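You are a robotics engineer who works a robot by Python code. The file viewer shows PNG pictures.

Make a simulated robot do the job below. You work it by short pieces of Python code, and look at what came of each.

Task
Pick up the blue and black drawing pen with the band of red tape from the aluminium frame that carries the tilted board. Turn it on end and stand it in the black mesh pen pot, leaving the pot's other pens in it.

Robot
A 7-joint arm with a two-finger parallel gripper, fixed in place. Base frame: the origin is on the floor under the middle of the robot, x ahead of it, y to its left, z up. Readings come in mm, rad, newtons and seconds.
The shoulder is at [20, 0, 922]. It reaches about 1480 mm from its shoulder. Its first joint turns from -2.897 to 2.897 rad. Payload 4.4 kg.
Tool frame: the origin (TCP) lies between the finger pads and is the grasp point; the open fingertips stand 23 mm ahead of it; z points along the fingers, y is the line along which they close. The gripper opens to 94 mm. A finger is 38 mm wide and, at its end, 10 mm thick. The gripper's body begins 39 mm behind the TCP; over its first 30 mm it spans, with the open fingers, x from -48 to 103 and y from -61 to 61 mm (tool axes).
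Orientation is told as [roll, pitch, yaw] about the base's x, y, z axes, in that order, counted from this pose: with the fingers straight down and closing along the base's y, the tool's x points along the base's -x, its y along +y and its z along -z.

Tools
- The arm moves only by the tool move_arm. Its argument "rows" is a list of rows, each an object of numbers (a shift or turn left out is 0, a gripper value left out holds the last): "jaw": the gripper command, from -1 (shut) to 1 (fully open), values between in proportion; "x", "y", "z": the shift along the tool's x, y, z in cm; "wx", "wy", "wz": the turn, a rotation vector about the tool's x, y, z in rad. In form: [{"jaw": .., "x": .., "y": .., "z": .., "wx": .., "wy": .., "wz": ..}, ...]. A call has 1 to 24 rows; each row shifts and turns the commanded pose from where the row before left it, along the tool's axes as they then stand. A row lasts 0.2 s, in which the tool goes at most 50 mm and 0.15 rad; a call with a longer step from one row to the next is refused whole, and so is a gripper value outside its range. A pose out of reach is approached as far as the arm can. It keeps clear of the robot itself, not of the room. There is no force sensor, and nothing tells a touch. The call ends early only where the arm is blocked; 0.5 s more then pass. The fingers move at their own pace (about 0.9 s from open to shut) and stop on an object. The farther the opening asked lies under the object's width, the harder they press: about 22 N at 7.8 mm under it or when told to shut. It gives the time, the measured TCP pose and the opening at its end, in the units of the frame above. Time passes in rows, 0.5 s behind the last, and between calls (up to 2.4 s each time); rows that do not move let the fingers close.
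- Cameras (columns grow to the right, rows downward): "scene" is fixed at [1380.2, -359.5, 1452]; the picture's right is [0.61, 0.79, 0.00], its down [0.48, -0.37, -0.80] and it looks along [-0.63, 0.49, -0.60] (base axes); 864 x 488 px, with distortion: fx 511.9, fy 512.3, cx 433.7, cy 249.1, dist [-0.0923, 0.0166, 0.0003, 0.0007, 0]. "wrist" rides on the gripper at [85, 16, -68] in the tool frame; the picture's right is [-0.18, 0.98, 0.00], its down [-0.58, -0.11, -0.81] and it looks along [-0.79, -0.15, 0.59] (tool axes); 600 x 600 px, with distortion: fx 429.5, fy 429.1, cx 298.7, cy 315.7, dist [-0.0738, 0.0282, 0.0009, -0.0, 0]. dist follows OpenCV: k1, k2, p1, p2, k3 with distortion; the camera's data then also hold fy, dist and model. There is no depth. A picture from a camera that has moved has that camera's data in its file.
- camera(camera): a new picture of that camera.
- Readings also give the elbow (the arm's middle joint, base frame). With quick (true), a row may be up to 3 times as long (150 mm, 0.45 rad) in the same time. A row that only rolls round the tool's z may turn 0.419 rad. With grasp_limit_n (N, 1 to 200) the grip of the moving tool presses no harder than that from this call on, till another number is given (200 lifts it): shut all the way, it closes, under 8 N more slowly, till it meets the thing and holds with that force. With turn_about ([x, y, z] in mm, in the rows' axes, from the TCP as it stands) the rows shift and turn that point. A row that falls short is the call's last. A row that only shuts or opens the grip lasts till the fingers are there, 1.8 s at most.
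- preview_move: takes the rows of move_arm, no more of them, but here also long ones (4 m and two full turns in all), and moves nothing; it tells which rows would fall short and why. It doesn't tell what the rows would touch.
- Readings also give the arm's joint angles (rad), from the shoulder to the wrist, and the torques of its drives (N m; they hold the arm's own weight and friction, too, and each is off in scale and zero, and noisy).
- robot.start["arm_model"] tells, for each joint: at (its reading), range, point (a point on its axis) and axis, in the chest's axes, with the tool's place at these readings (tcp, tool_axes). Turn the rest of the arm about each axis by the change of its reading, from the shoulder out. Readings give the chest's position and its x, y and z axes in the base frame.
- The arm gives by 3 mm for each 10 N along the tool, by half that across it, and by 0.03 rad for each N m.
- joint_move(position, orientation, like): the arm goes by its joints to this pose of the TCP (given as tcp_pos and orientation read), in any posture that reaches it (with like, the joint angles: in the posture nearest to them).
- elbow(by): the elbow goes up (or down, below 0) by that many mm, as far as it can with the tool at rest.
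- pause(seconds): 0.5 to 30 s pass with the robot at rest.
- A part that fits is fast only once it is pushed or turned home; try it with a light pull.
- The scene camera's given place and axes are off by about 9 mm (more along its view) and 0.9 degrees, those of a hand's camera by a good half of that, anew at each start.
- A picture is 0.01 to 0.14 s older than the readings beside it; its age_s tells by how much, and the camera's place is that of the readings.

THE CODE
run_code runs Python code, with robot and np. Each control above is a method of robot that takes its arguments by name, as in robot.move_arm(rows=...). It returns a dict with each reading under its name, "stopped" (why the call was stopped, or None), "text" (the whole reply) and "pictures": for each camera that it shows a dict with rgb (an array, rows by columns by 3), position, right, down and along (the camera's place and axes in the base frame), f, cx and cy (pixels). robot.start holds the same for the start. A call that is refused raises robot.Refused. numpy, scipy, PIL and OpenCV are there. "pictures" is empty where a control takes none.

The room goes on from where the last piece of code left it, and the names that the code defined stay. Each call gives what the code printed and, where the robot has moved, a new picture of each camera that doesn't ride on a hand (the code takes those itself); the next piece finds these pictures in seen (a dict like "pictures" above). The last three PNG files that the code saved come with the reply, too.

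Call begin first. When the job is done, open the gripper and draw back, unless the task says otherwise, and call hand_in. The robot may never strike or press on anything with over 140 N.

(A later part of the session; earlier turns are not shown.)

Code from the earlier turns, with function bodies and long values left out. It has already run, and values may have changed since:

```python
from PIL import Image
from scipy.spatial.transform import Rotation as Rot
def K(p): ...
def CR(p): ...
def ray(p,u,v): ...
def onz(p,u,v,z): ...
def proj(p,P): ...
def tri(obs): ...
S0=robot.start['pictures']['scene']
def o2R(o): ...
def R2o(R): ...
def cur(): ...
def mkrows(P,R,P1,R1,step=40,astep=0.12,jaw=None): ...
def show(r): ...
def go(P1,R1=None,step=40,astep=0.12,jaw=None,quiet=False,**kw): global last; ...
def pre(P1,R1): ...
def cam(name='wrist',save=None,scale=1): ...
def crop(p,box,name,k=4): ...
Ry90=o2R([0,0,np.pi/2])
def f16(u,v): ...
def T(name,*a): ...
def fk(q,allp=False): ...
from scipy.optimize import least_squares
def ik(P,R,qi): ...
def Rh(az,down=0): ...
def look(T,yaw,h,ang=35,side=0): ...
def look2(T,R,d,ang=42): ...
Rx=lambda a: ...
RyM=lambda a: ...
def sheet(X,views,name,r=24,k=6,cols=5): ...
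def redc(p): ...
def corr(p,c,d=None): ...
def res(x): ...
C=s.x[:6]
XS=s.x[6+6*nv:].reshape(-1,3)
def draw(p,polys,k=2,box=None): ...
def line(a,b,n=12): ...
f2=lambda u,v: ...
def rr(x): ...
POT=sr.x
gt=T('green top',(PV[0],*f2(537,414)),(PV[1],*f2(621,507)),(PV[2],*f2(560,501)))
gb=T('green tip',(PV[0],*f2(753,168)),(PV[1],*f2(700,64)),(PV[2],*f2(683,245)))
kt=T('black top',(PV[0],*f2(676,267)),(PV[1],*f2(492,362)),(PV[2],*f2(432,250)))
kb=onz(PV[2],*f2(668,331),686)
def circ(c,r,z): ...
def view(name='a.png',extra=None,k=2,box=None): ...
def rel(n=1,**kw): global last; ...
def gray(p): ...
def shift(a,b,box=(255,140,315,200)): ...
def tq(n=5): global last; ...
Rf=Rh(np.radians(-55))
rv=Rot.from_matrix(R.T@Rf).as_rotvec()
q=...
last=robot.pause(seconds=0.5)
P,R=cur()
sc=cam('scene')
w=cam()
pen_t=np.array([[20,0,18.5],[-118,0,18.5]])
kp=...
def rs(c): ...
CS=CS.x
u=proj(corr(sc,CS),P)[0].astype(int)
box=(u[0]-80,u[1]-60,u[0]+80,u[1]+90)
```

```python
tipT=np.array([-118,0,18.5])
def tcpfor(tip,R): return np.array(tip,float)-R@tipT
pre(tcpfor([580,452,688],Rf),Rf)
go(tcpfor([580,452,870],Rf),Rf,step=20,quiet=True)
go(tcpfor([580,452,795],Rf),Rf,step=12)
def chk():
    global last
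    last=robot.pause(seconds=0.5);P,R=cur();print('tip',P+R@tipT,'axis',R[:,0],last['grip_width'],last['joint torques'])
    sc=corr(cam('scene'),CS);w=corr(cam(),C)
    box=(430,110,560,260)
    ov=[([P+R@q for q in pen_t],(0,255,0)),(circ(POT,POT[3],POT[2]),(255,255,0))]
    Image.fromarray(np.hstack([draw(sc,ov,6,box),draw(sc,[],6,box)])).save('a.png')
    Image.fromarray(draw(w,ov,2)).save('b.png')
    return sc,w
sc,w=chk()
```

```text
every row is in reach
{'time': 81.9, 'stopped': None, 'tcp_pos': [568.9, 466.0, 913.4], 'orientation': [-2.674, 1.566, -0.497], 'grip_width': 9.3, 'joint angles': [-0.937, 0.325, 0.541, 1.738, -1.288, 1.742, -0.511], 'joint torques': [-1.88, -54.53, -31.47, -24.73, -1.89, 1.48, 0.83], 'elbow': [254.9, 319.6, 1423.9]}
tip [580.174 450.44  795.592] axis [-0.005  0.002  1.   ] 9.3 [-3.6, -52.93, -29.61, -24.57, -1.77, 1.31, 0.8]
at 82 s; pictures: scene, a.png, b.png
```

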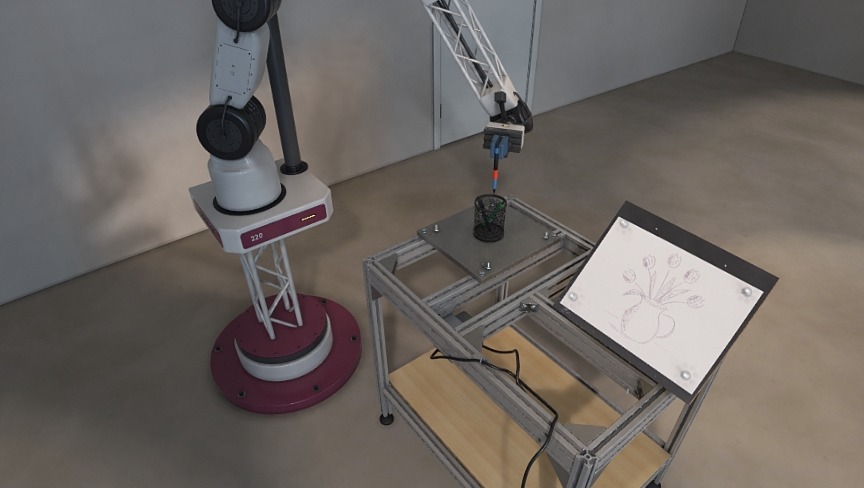

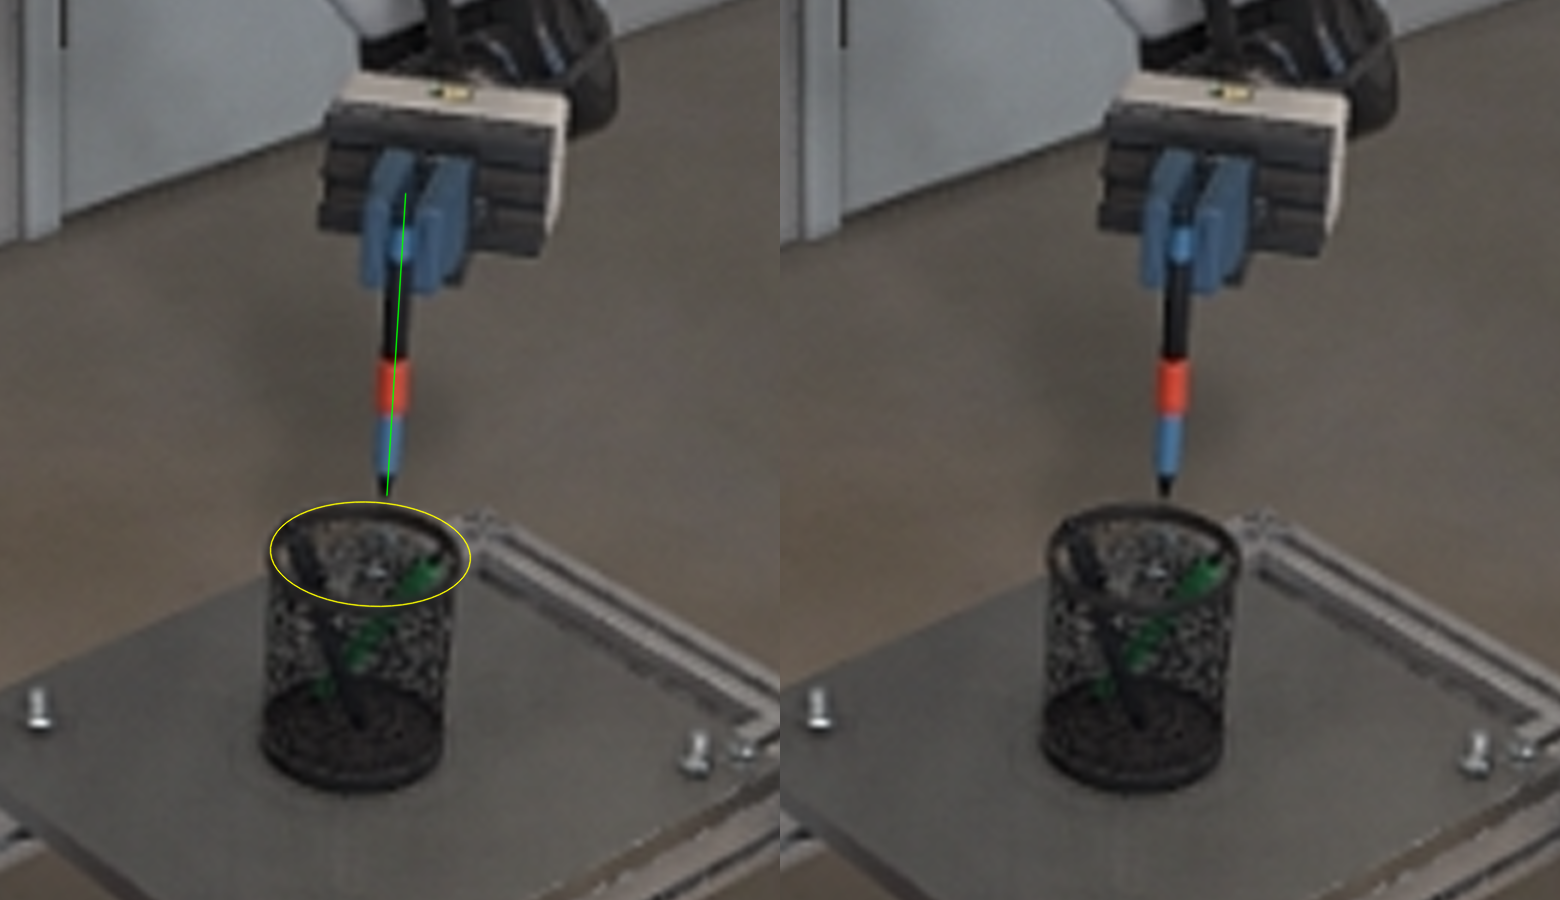

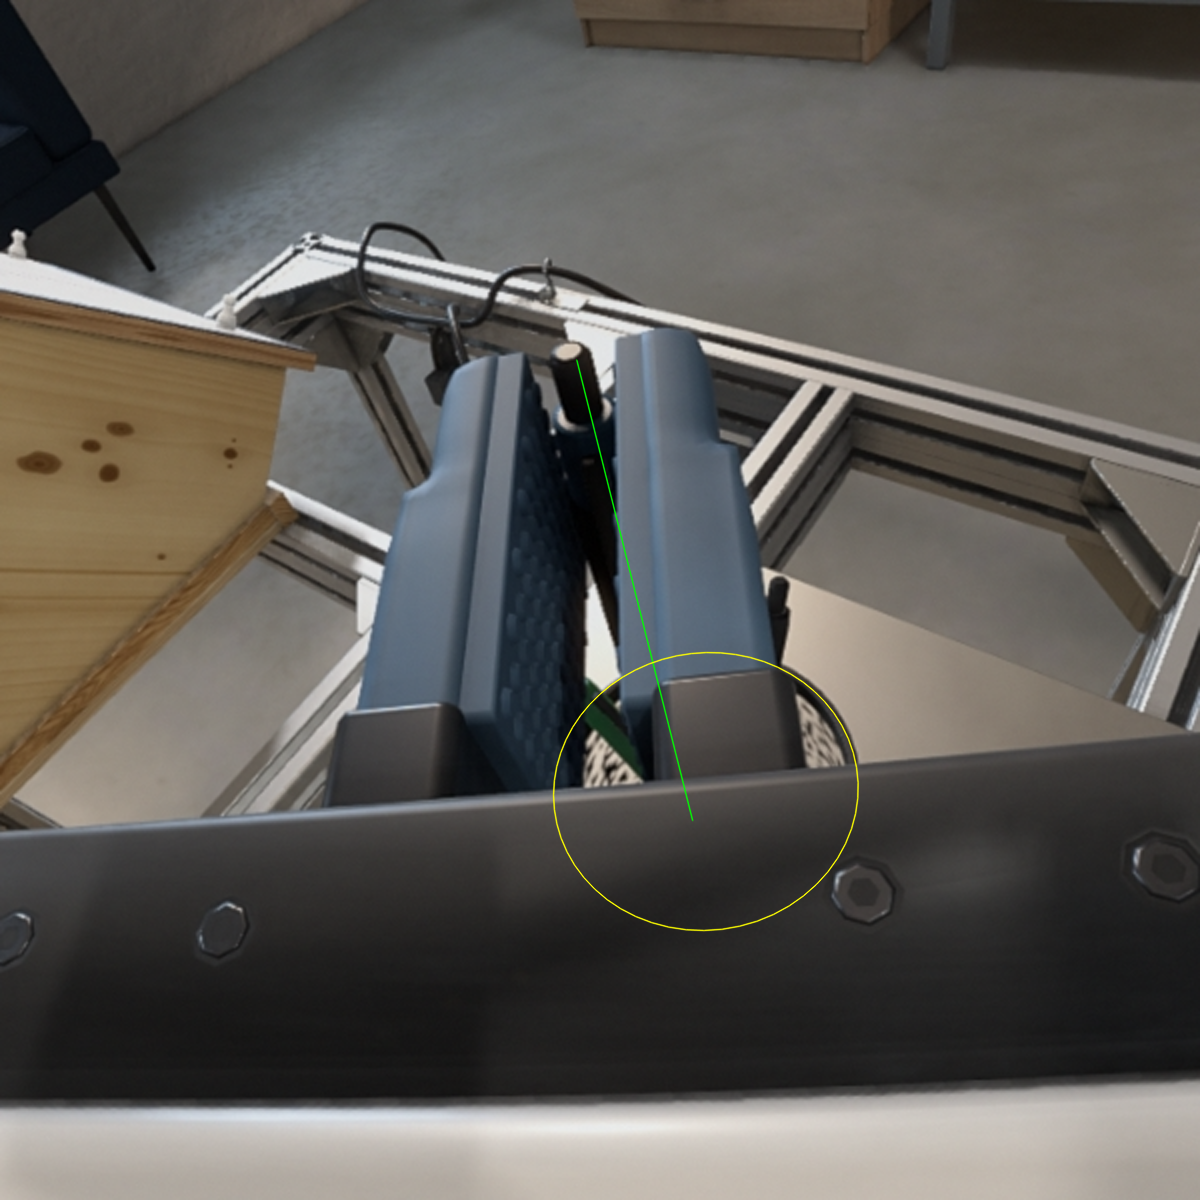

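```python
go(tcpfor([580,452,705],Rf),Rf,step=8)
sc,w=chk()
```

```text
{'time': 85.2, 'stopped': None, 'tcp_pos': [569.6, 467.5, 824.2], 'orientation': [0.008, 1.567, 2.195], 'grip_width': 9.3, 'joint angles': [-0.939, 0.421, 0.588, 1.695, -1.276, 1.702, -0.417], 'joint torques': [-3.77, -57.39, -29.57, -20.96, -1.96, 1.41, 0.94], 'elbow': [288.3, 364.5, 1368.2]}
tip [579.933 453.087 706.295] axis [ 0.003 -0.005  1.   ] 9.3 [-2.01, -57.46, -29.58, -21.31, -1.84, 1.46, 0.95]
at 86 s; pictures: scene, a.png, b.png
```

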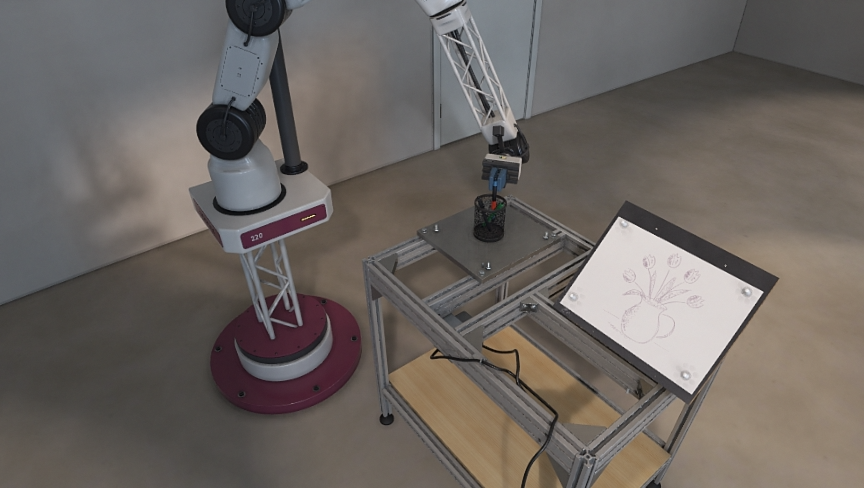

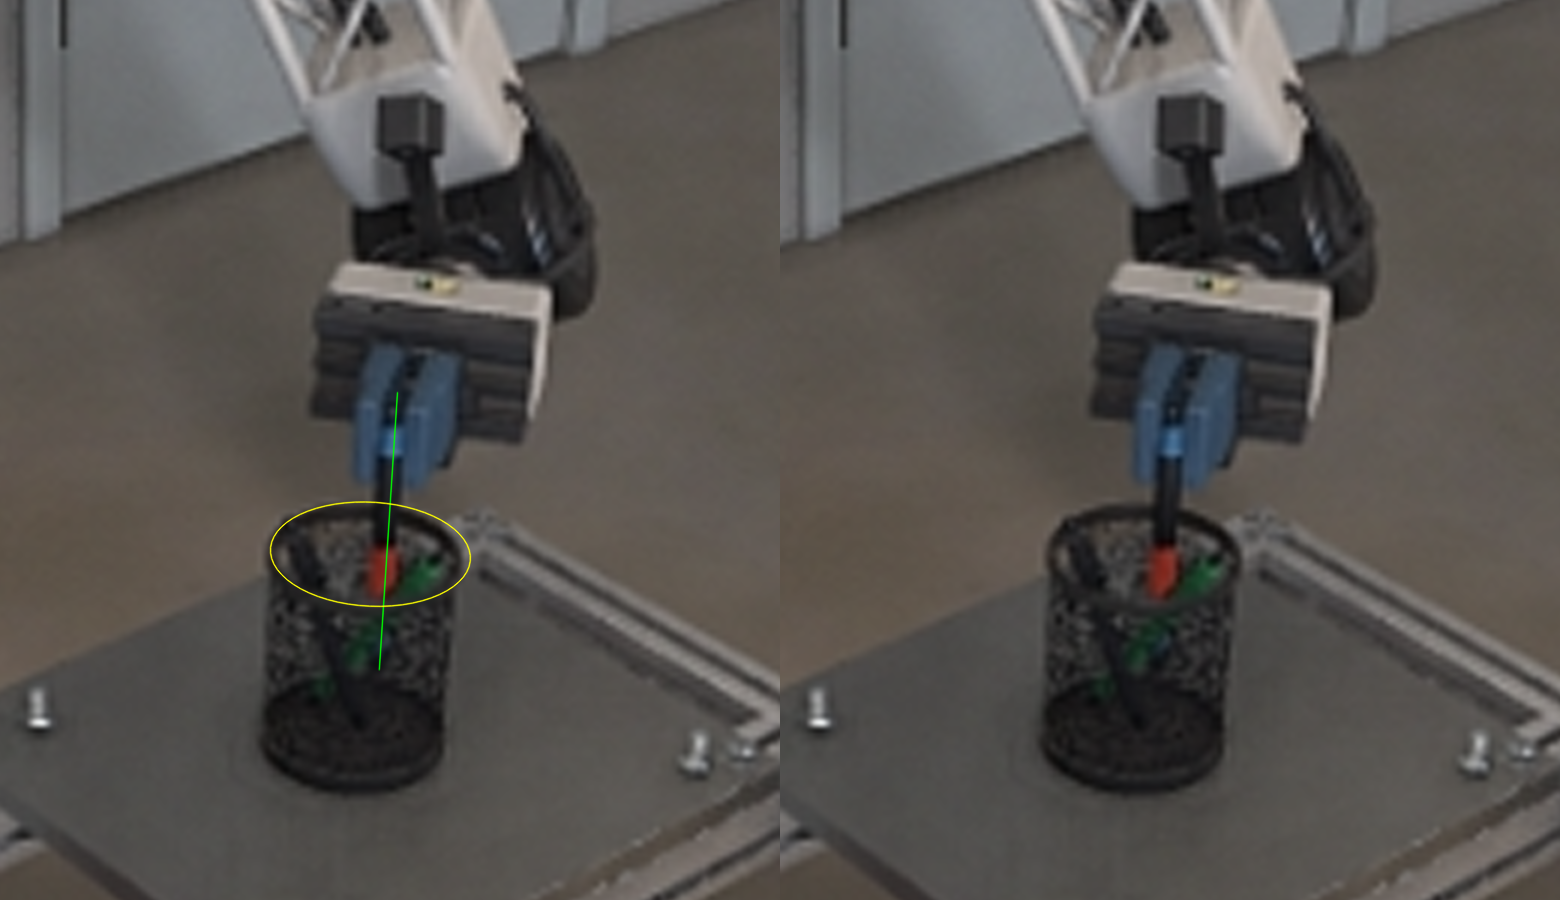

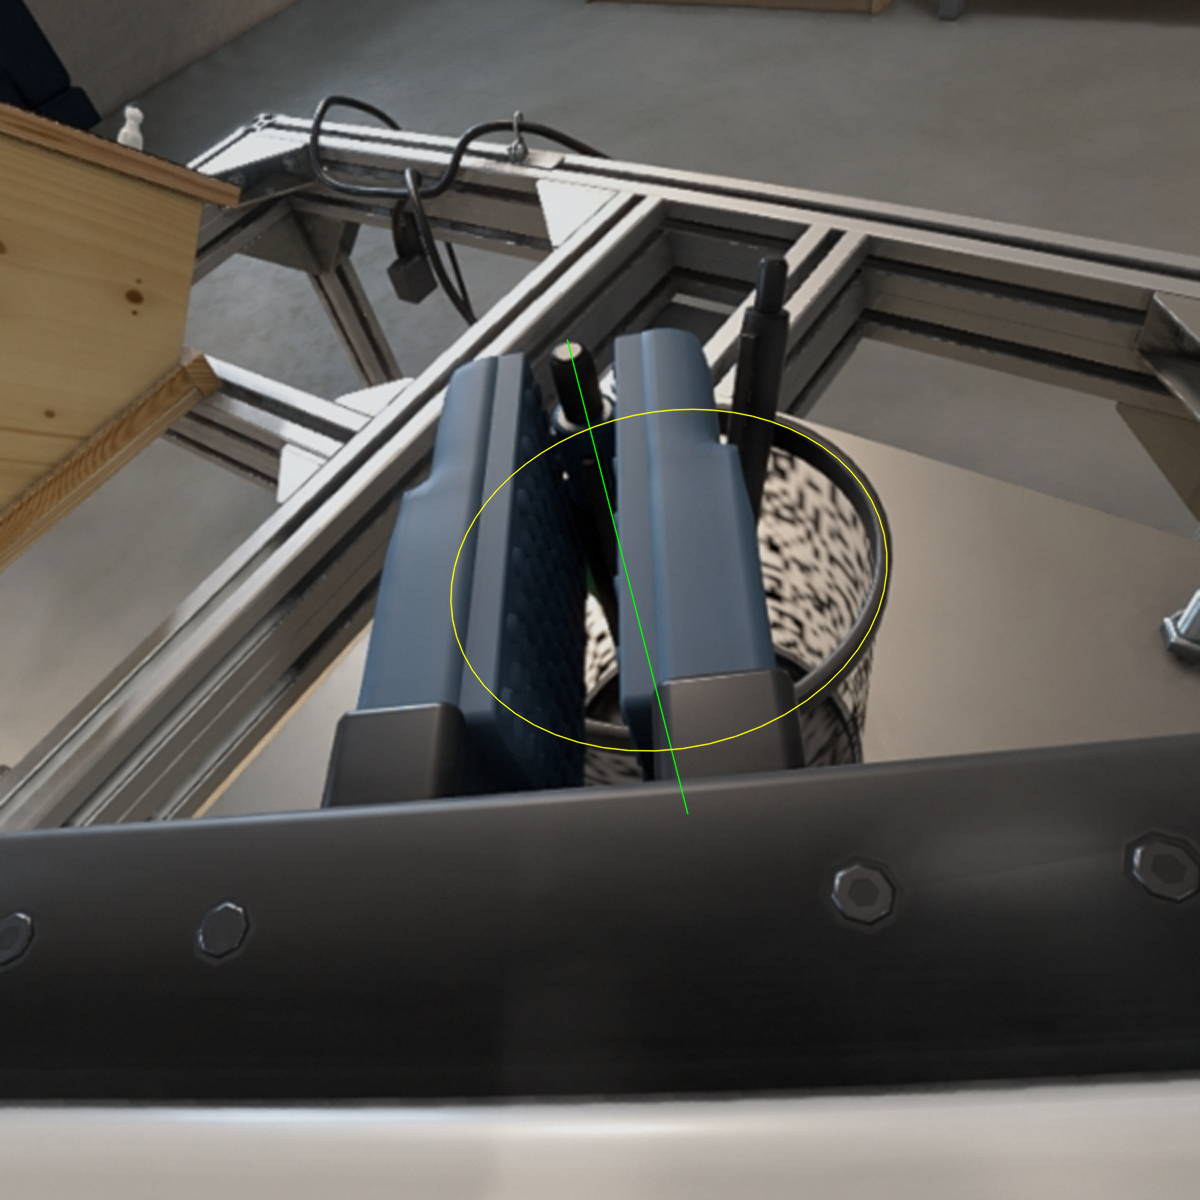

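```python
Rl=Rh(np.radians(-55),np.radians(-4))
go(tcpfor([581,451,697],Rl),Rl,step=4,astep=0.02)
go(tcpfor([581,451,688],Rl),Rl,step=2)
sc,w=chk()
```

```text
{'time': 86.9, 'stopped': None, 'tcp_pos': [566.1, 473.7, 813.4], 'orientation': [3.088, 1.499, -1.015], 'grip_width': 9.3, 'joint angles': [-0.948, 0.454, 0.595, 1.679, -1.288, 1.772, -0.401], 'joint torques': [-3.02, -57.96, -29.73, -20.44, -1.8, 1.59, 0.75], 'elbow': [293.6, 378.6, 1351.6]}
{'time': 88.1, 'stopped': None, 'tcp_pos': [565.2, 472.9, 806.6], 'orientation': [3.102, 1.495, -1.0], 'grip_width': 9.3, 'joint angles': [-0.946, 0.463, 0.599, 1.676, -1.288, 1.77, -0.391], 'joint torques': [-1.5, -49.36, -24.8, -16.46, -0.83, -0.4, 0.79], 'elbow': [295.9, 384.0, 1346.6]}
tip [580.834 450.115 690.366] axis [-0.042  0.064  0.997] 9.3 [-1.53, -51.26, -24.35, -18.18, -0.93, -0.06, 0.72]
at 89 s; pictures: scene, a.png, b.png
```

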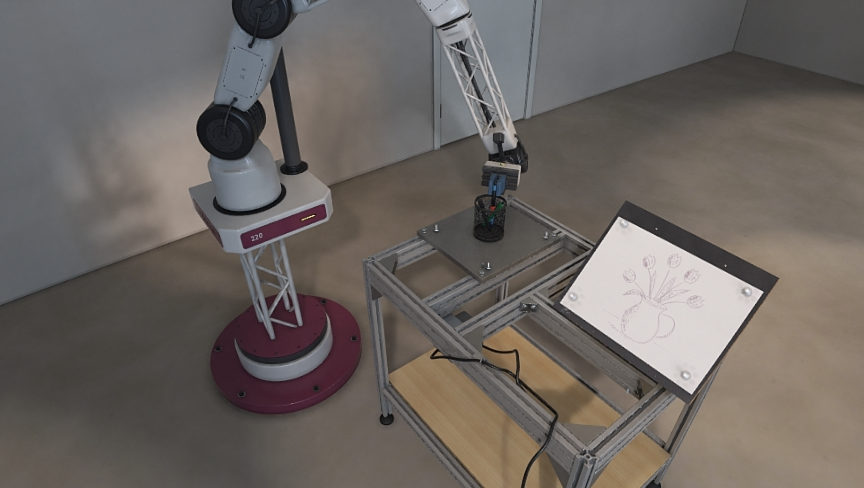

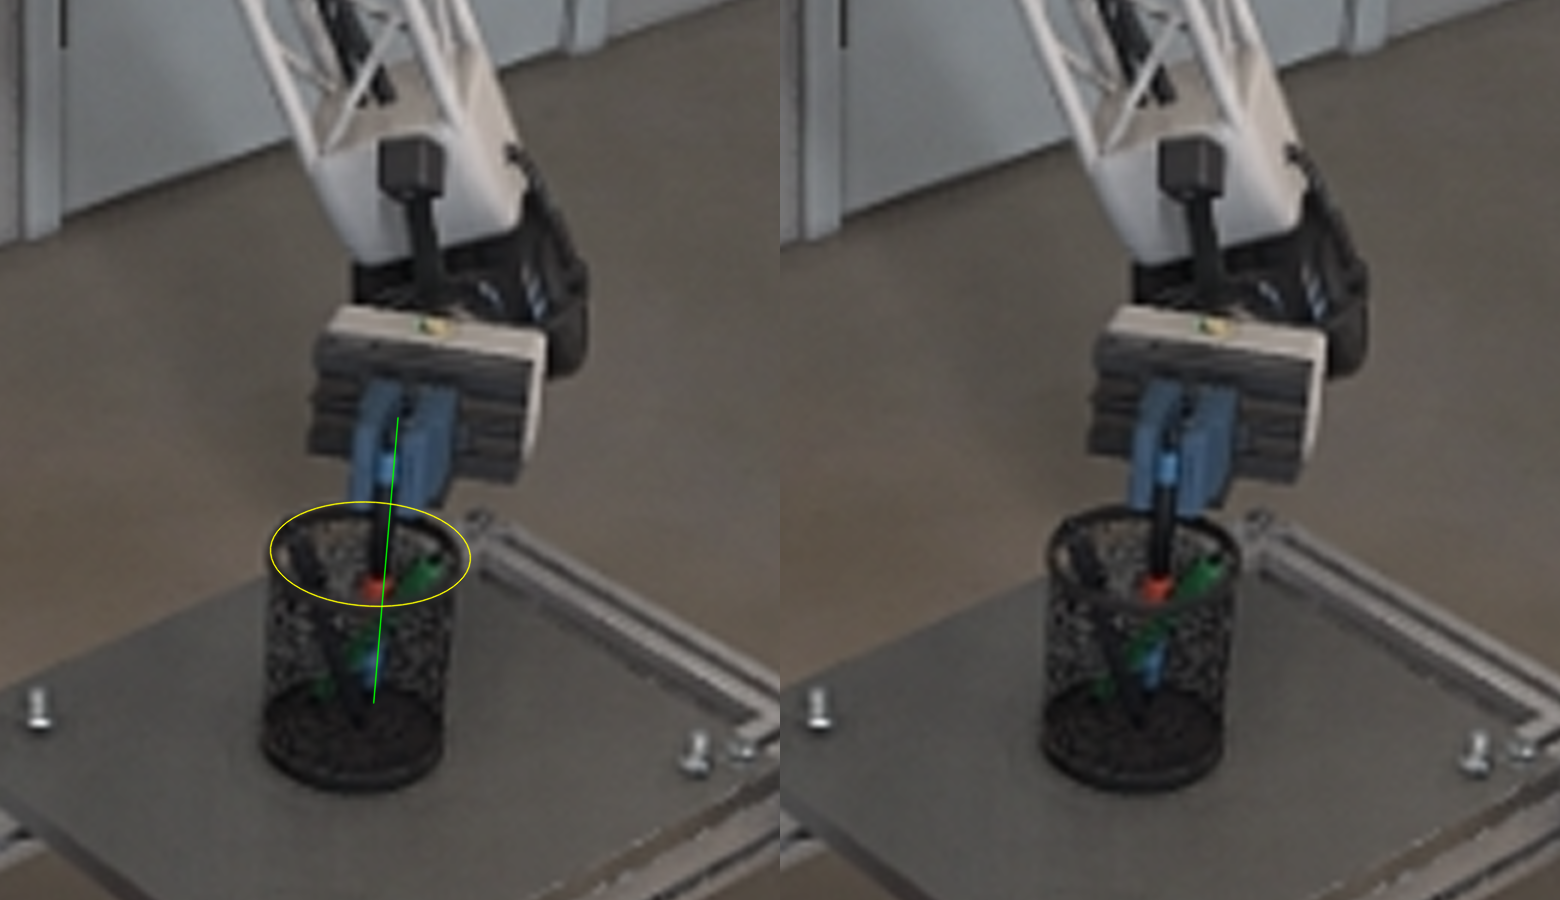

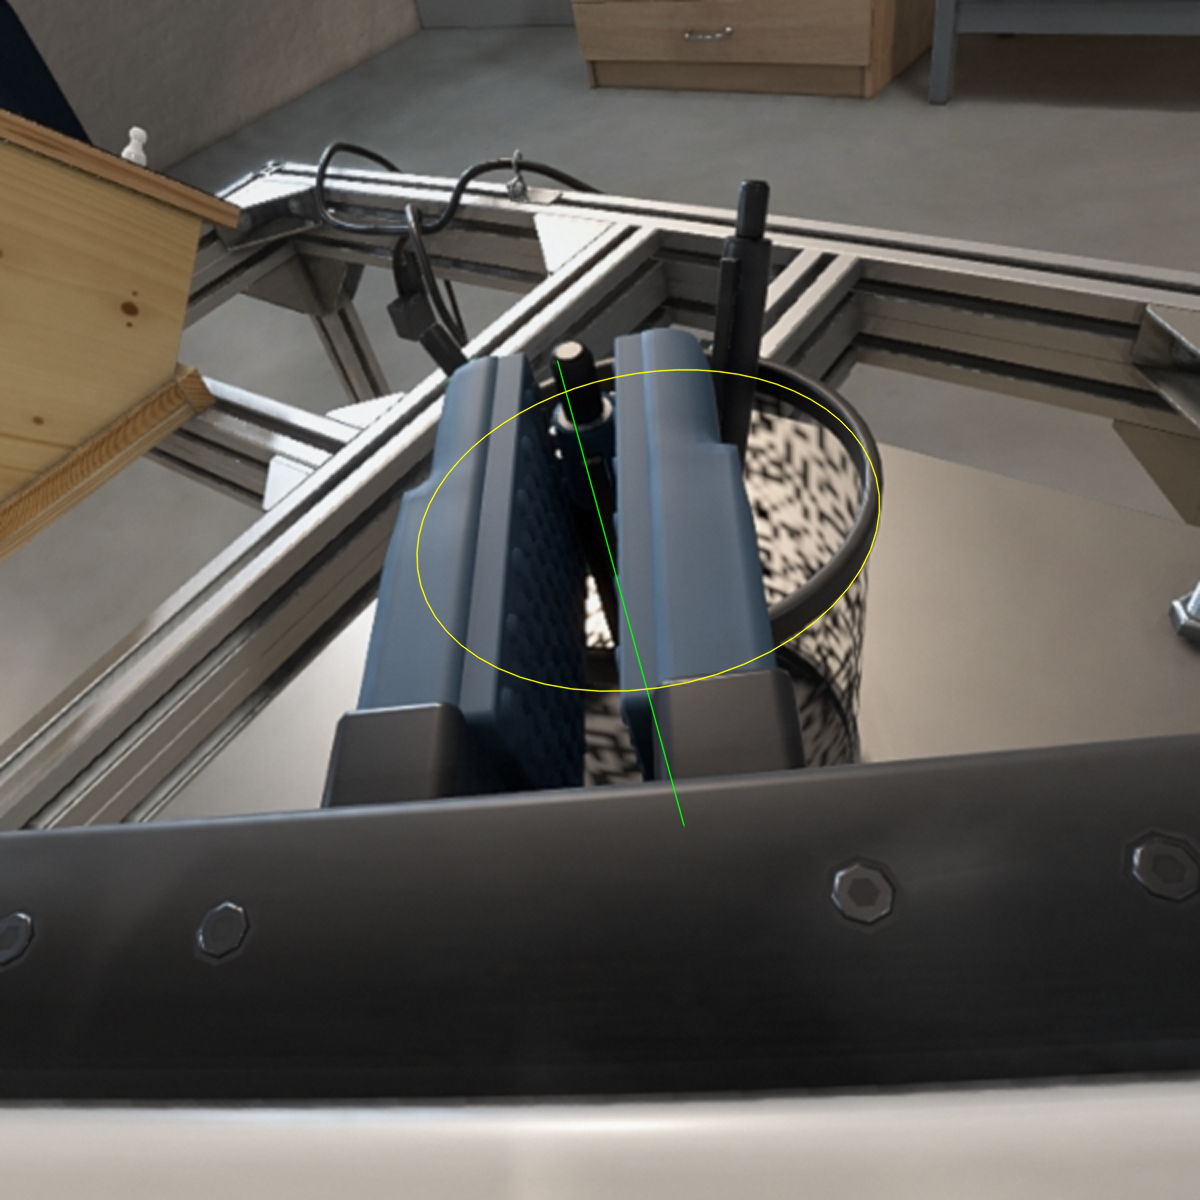

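```python
rel(2,x=0.15);print(tq(3),last['tcp_pos'])
sc,w=chk()
```

```text
[ -2.74 -57.27 -28.99 -20.66  -1.57   1.57   0.8 ] [564.3, 471.1, 805.9]
tip [579.431 448.572 689.582] axis [-0.038  0.063  0.997] 9.3 [-2.15, -57.53, -28.79, -21.22, -1.63, 1.42, 0.85]
at 91 s; pictures: scene, a.png, b.png
```

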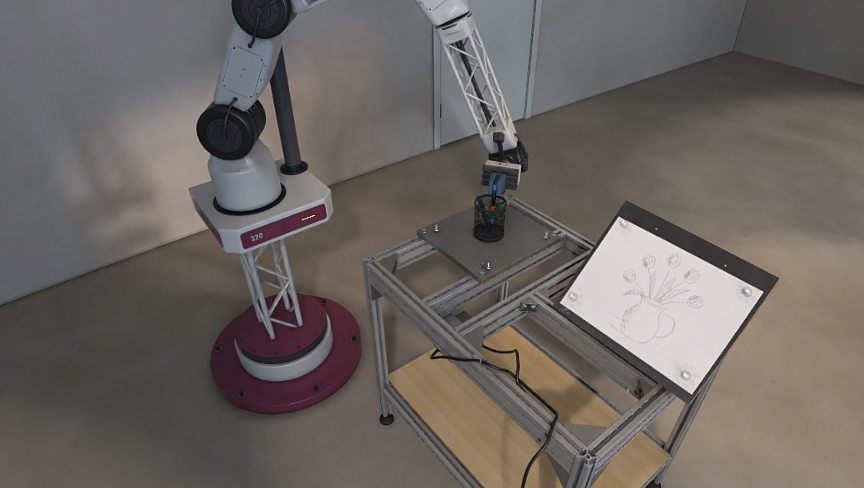

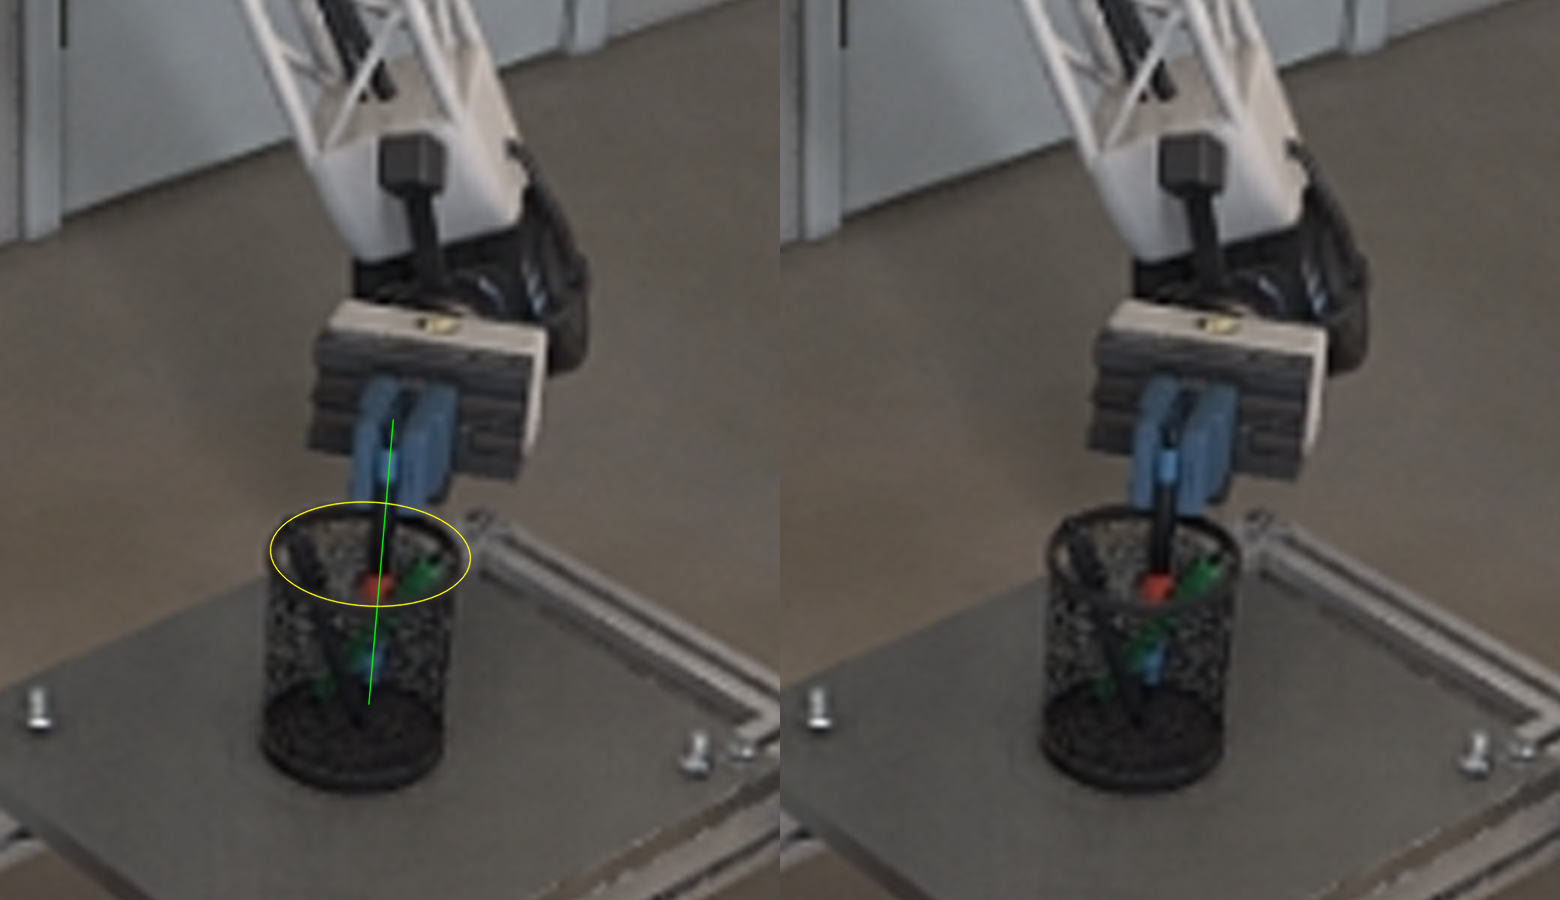

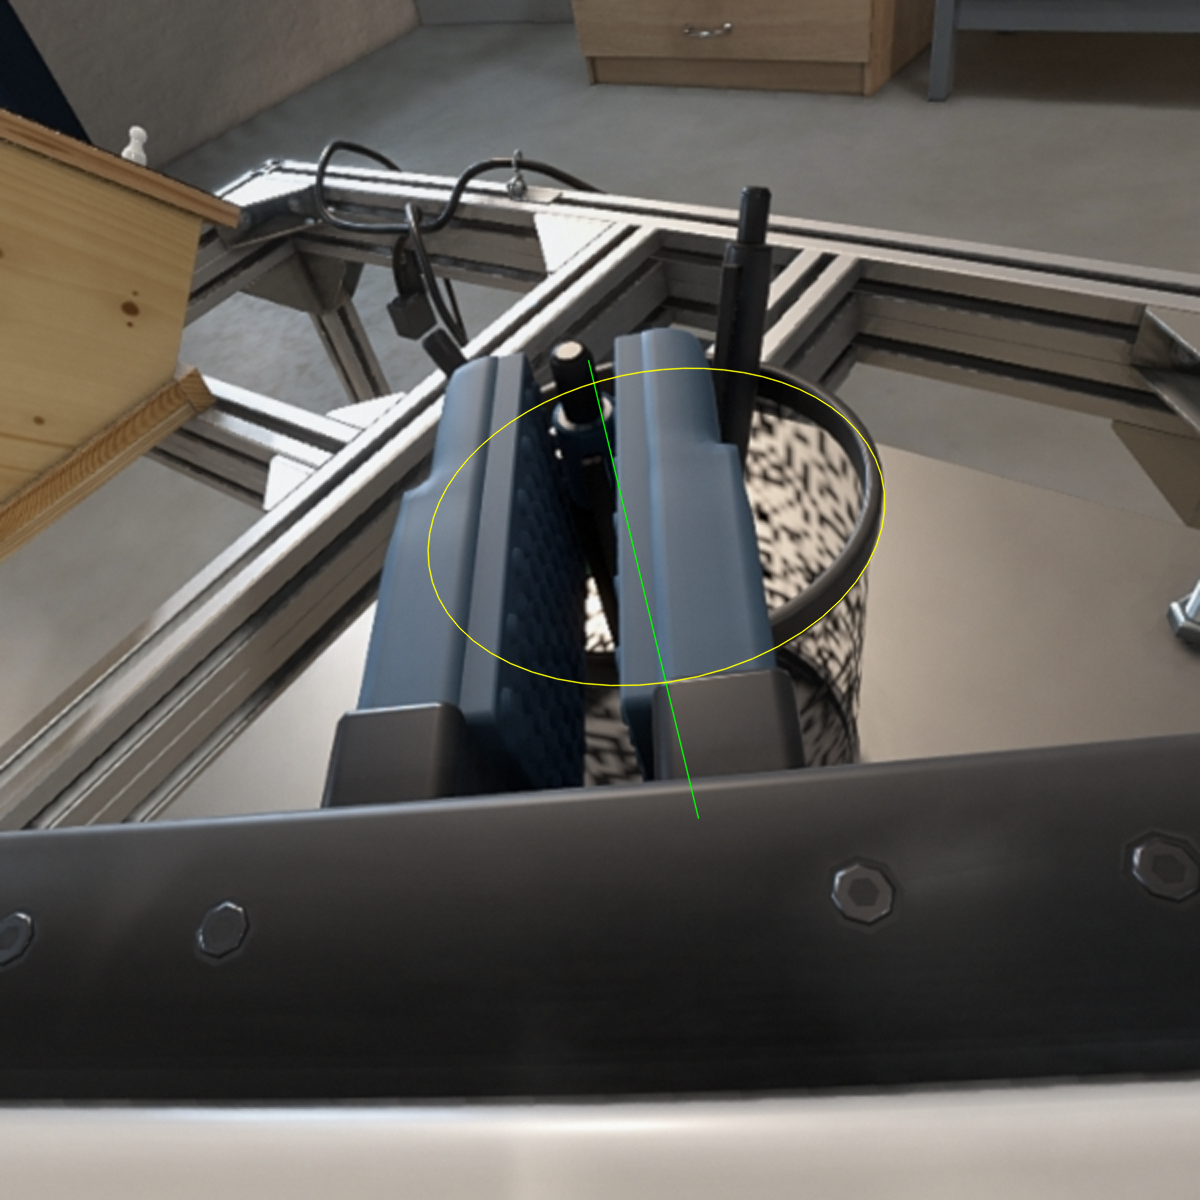

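```python
rel(1,x=0.1)
last=robot.move_arm(rows=[{'jaw':-0.68}]);last=robot.pause(seconds=1.0);print(last['grip_width'])
last=robot.move_arm(rows=[{'jaw':-0.45}]);last=robot.pause(seconds=1.0)
sc,w=chk()
```

```text
15.4
tip [581.069 450.196 692.083] axis [-0.039  0.063  0.997] 25.6 [-3.72, -57.58, -28.36, -20.72, -1.64, 1.4, 0.94]
at 96 s; pictures: scene, a.png, b.png
```

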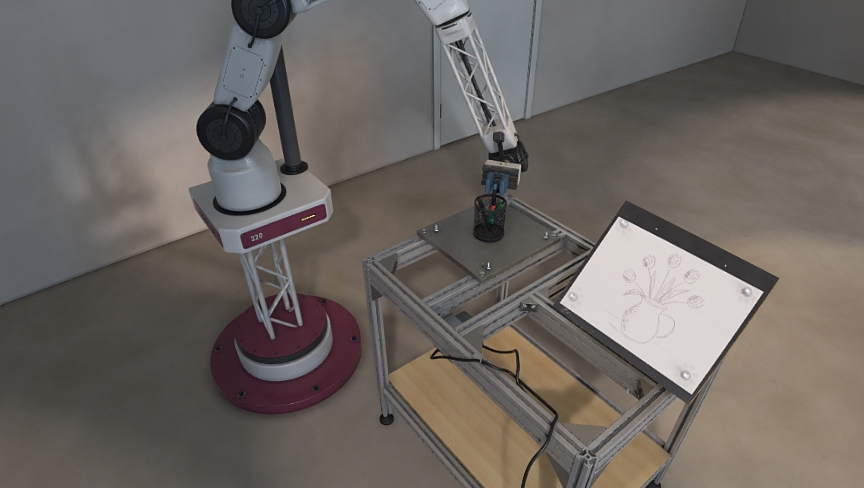

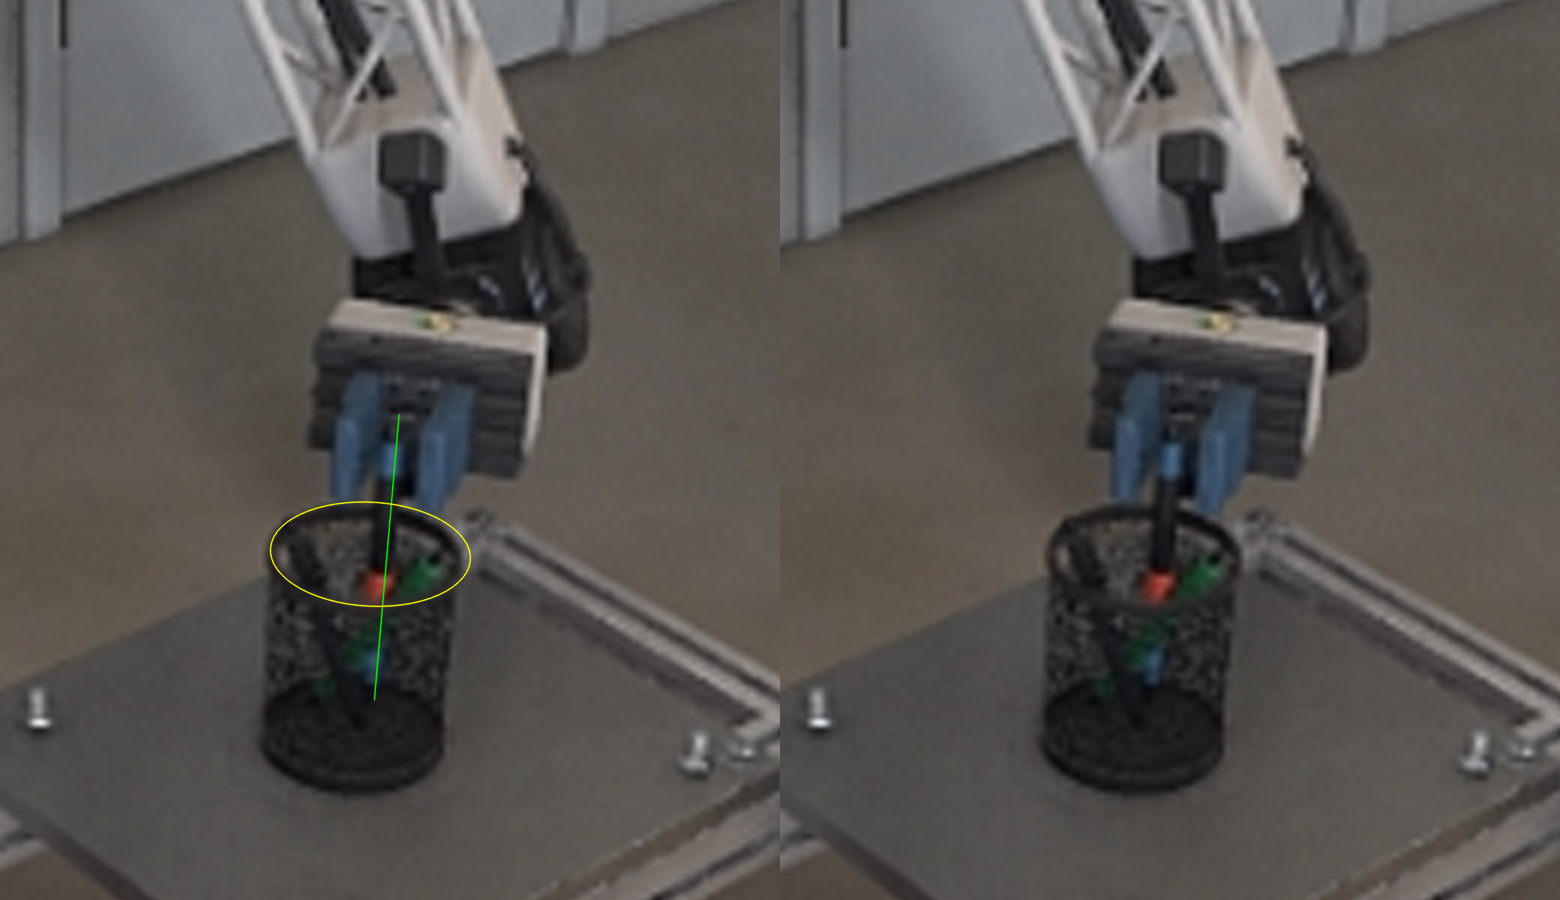

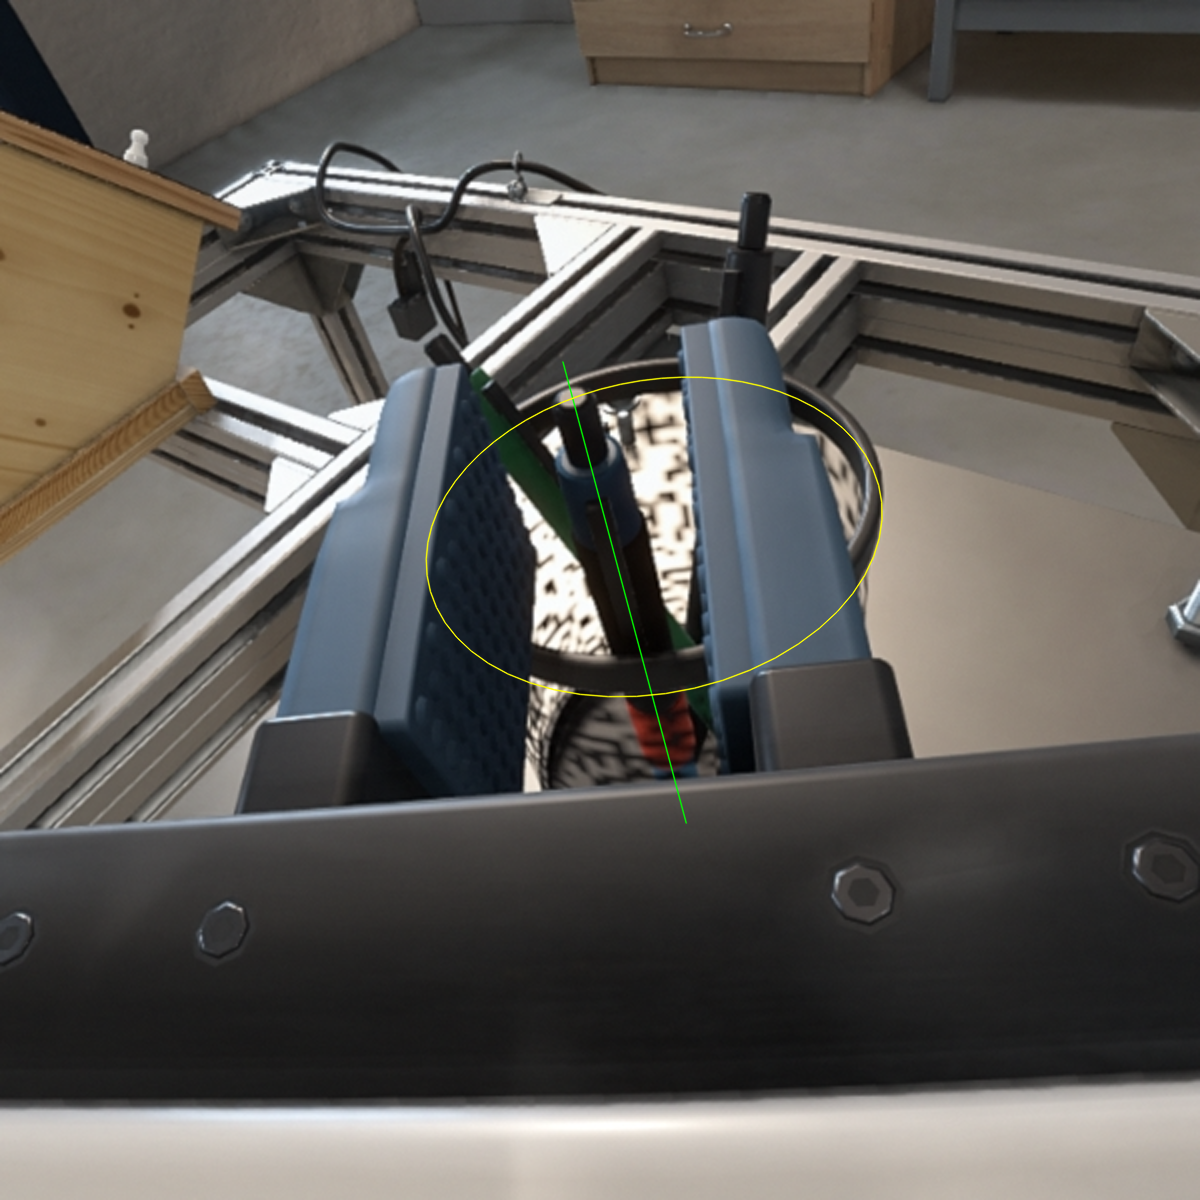

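```python
rel(8,x=0.35,z=-0.5)
P,R=cur();go(P+np.array([0,0,130]),Rf,step=20,quiet=True)
last=robot.move_arm(rows=[{'jaw':1}])
R1=o2R([0,0,np.radians(90)])@Rot.from_rotvec([0,np.radians(30),0]).as_matrix()
P1=look2([590,433,740],R1,310,36);print(P1,R1[:,2]);pre(P1,R1)
go(P1,R1,step=25,astep=0.1);last=robot.pause(seconds=3)
F1=corr(cam(),C)
ov=[(circ(POT,POT[3],POT[2]),(255,255,0)),(line(gt,gb),(255,0,255)),(line(kt,kb),(255,0,255))]
Image.fromarray(np.hstack([draw(F1,ov,3,(190,30,450,290)),draw(F1,[],3,(190,30,450,290))])).save('b.png')
sc=cam('scene');crop(sc,(430,150,560,260),'a.png',7)
```

```text
[575.154 440.369 945.382] [-0.    -0.5   -0.866]
every row is in reach
{'time': 104.0, 'stopped': None, 'tcp_pos': [573.2, 440.1, 945.2], 'orientation': [-0.008, 0.523, 1.575], 'grip_width': 93.9, 'joint angles': [-0.763, 0.141, 0.487, 1.723, -0.405, 1.194, -0.585], 'joint torques': [-3.35, -44.84, -30.05, -29.02, -1.42, 0.87, 0.73], 'elbow': [223.3, 196.7, 1502.4]}
at 107 s; pictures: scene, b.png, a.png
```

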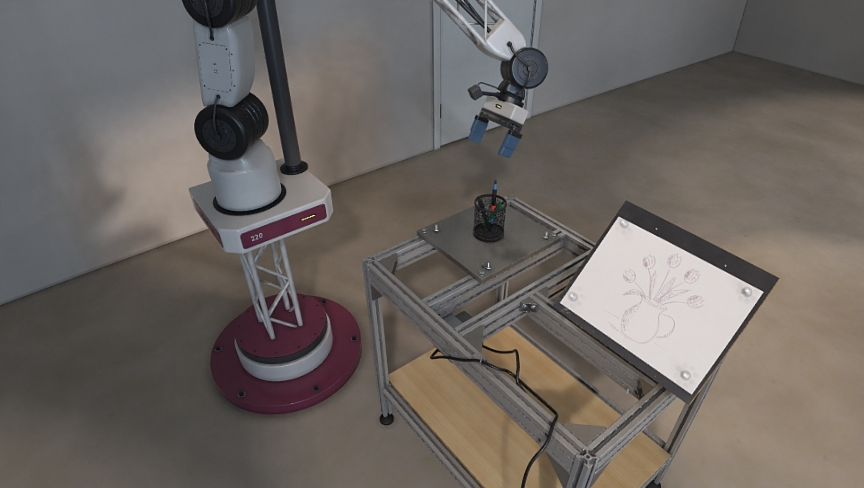

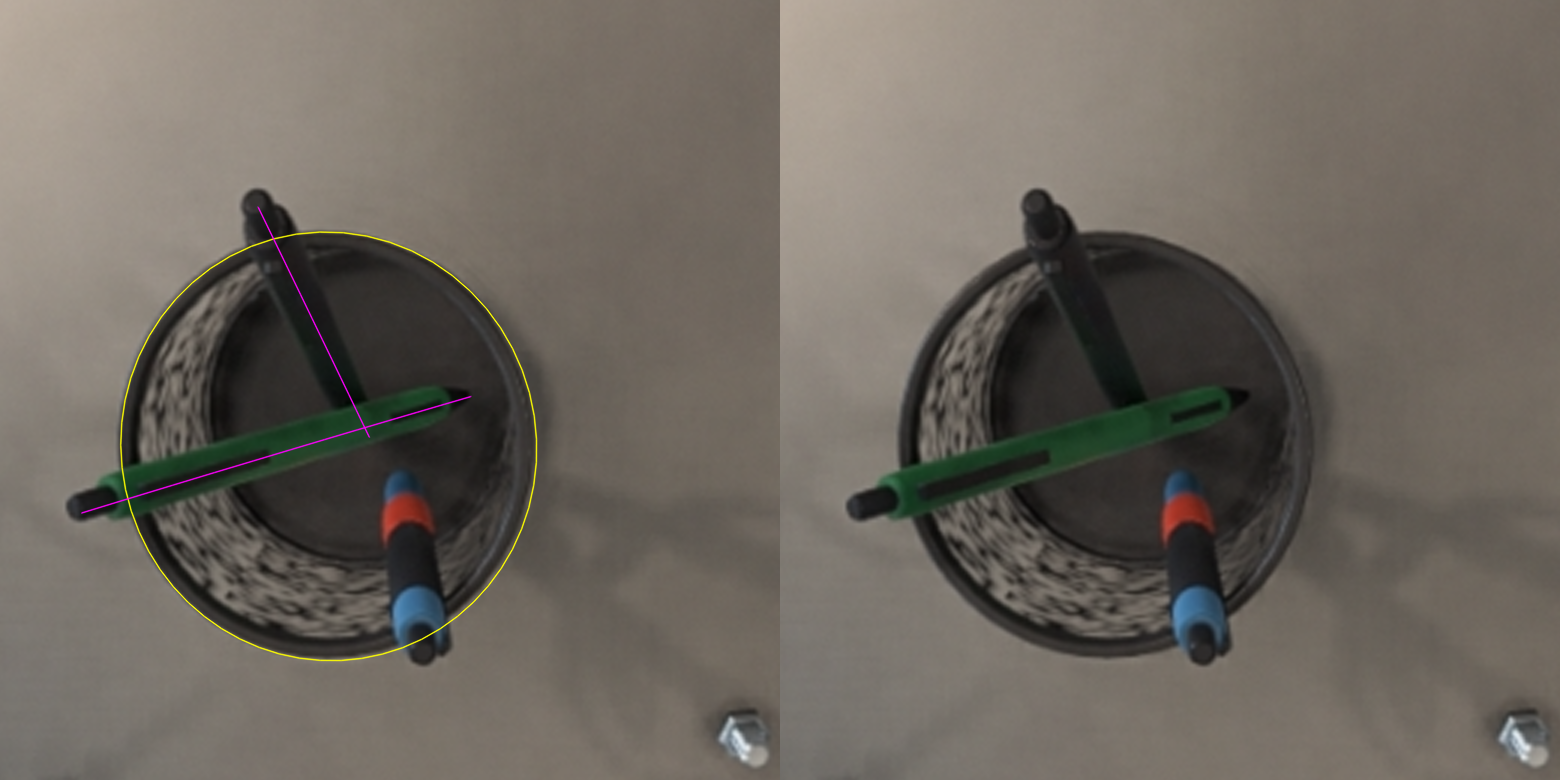

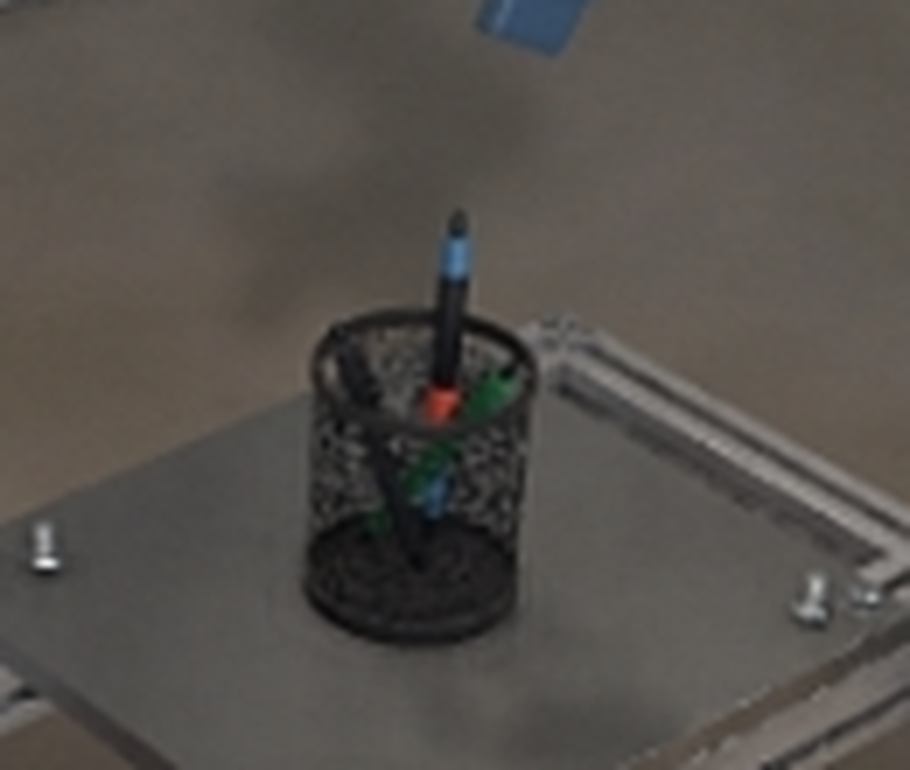

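```python
go([650,150,1050],o2R([0,0,0.8]),step=30,quiet=True)
go([750,-200,1040],o2R([0,0,0]),step=30)
last=robot.pause(seconds=10)
sc=cam('scene');crop(sc,(430,150,560,260),'a.png',7)
```

```text
{'time': 112.6, 'stopped': None, 'tcp_pos': [749.8, -199.1, 1042.0], 'orientation': [0.001, -0.002, -0.001], 'grip_width': 93.9, 'joint angles': [0.265, 0.04, 0.449, 1.688, 0.003, 0.963, -0.267], 'joint torques': [-2.31, -41.06, -30.02, -33.01, -0.91, 0.04, 0.92], 'elbow': [230.8, -56.5, 1536.0]}
at 123 s; pictures: scene, a.png
```

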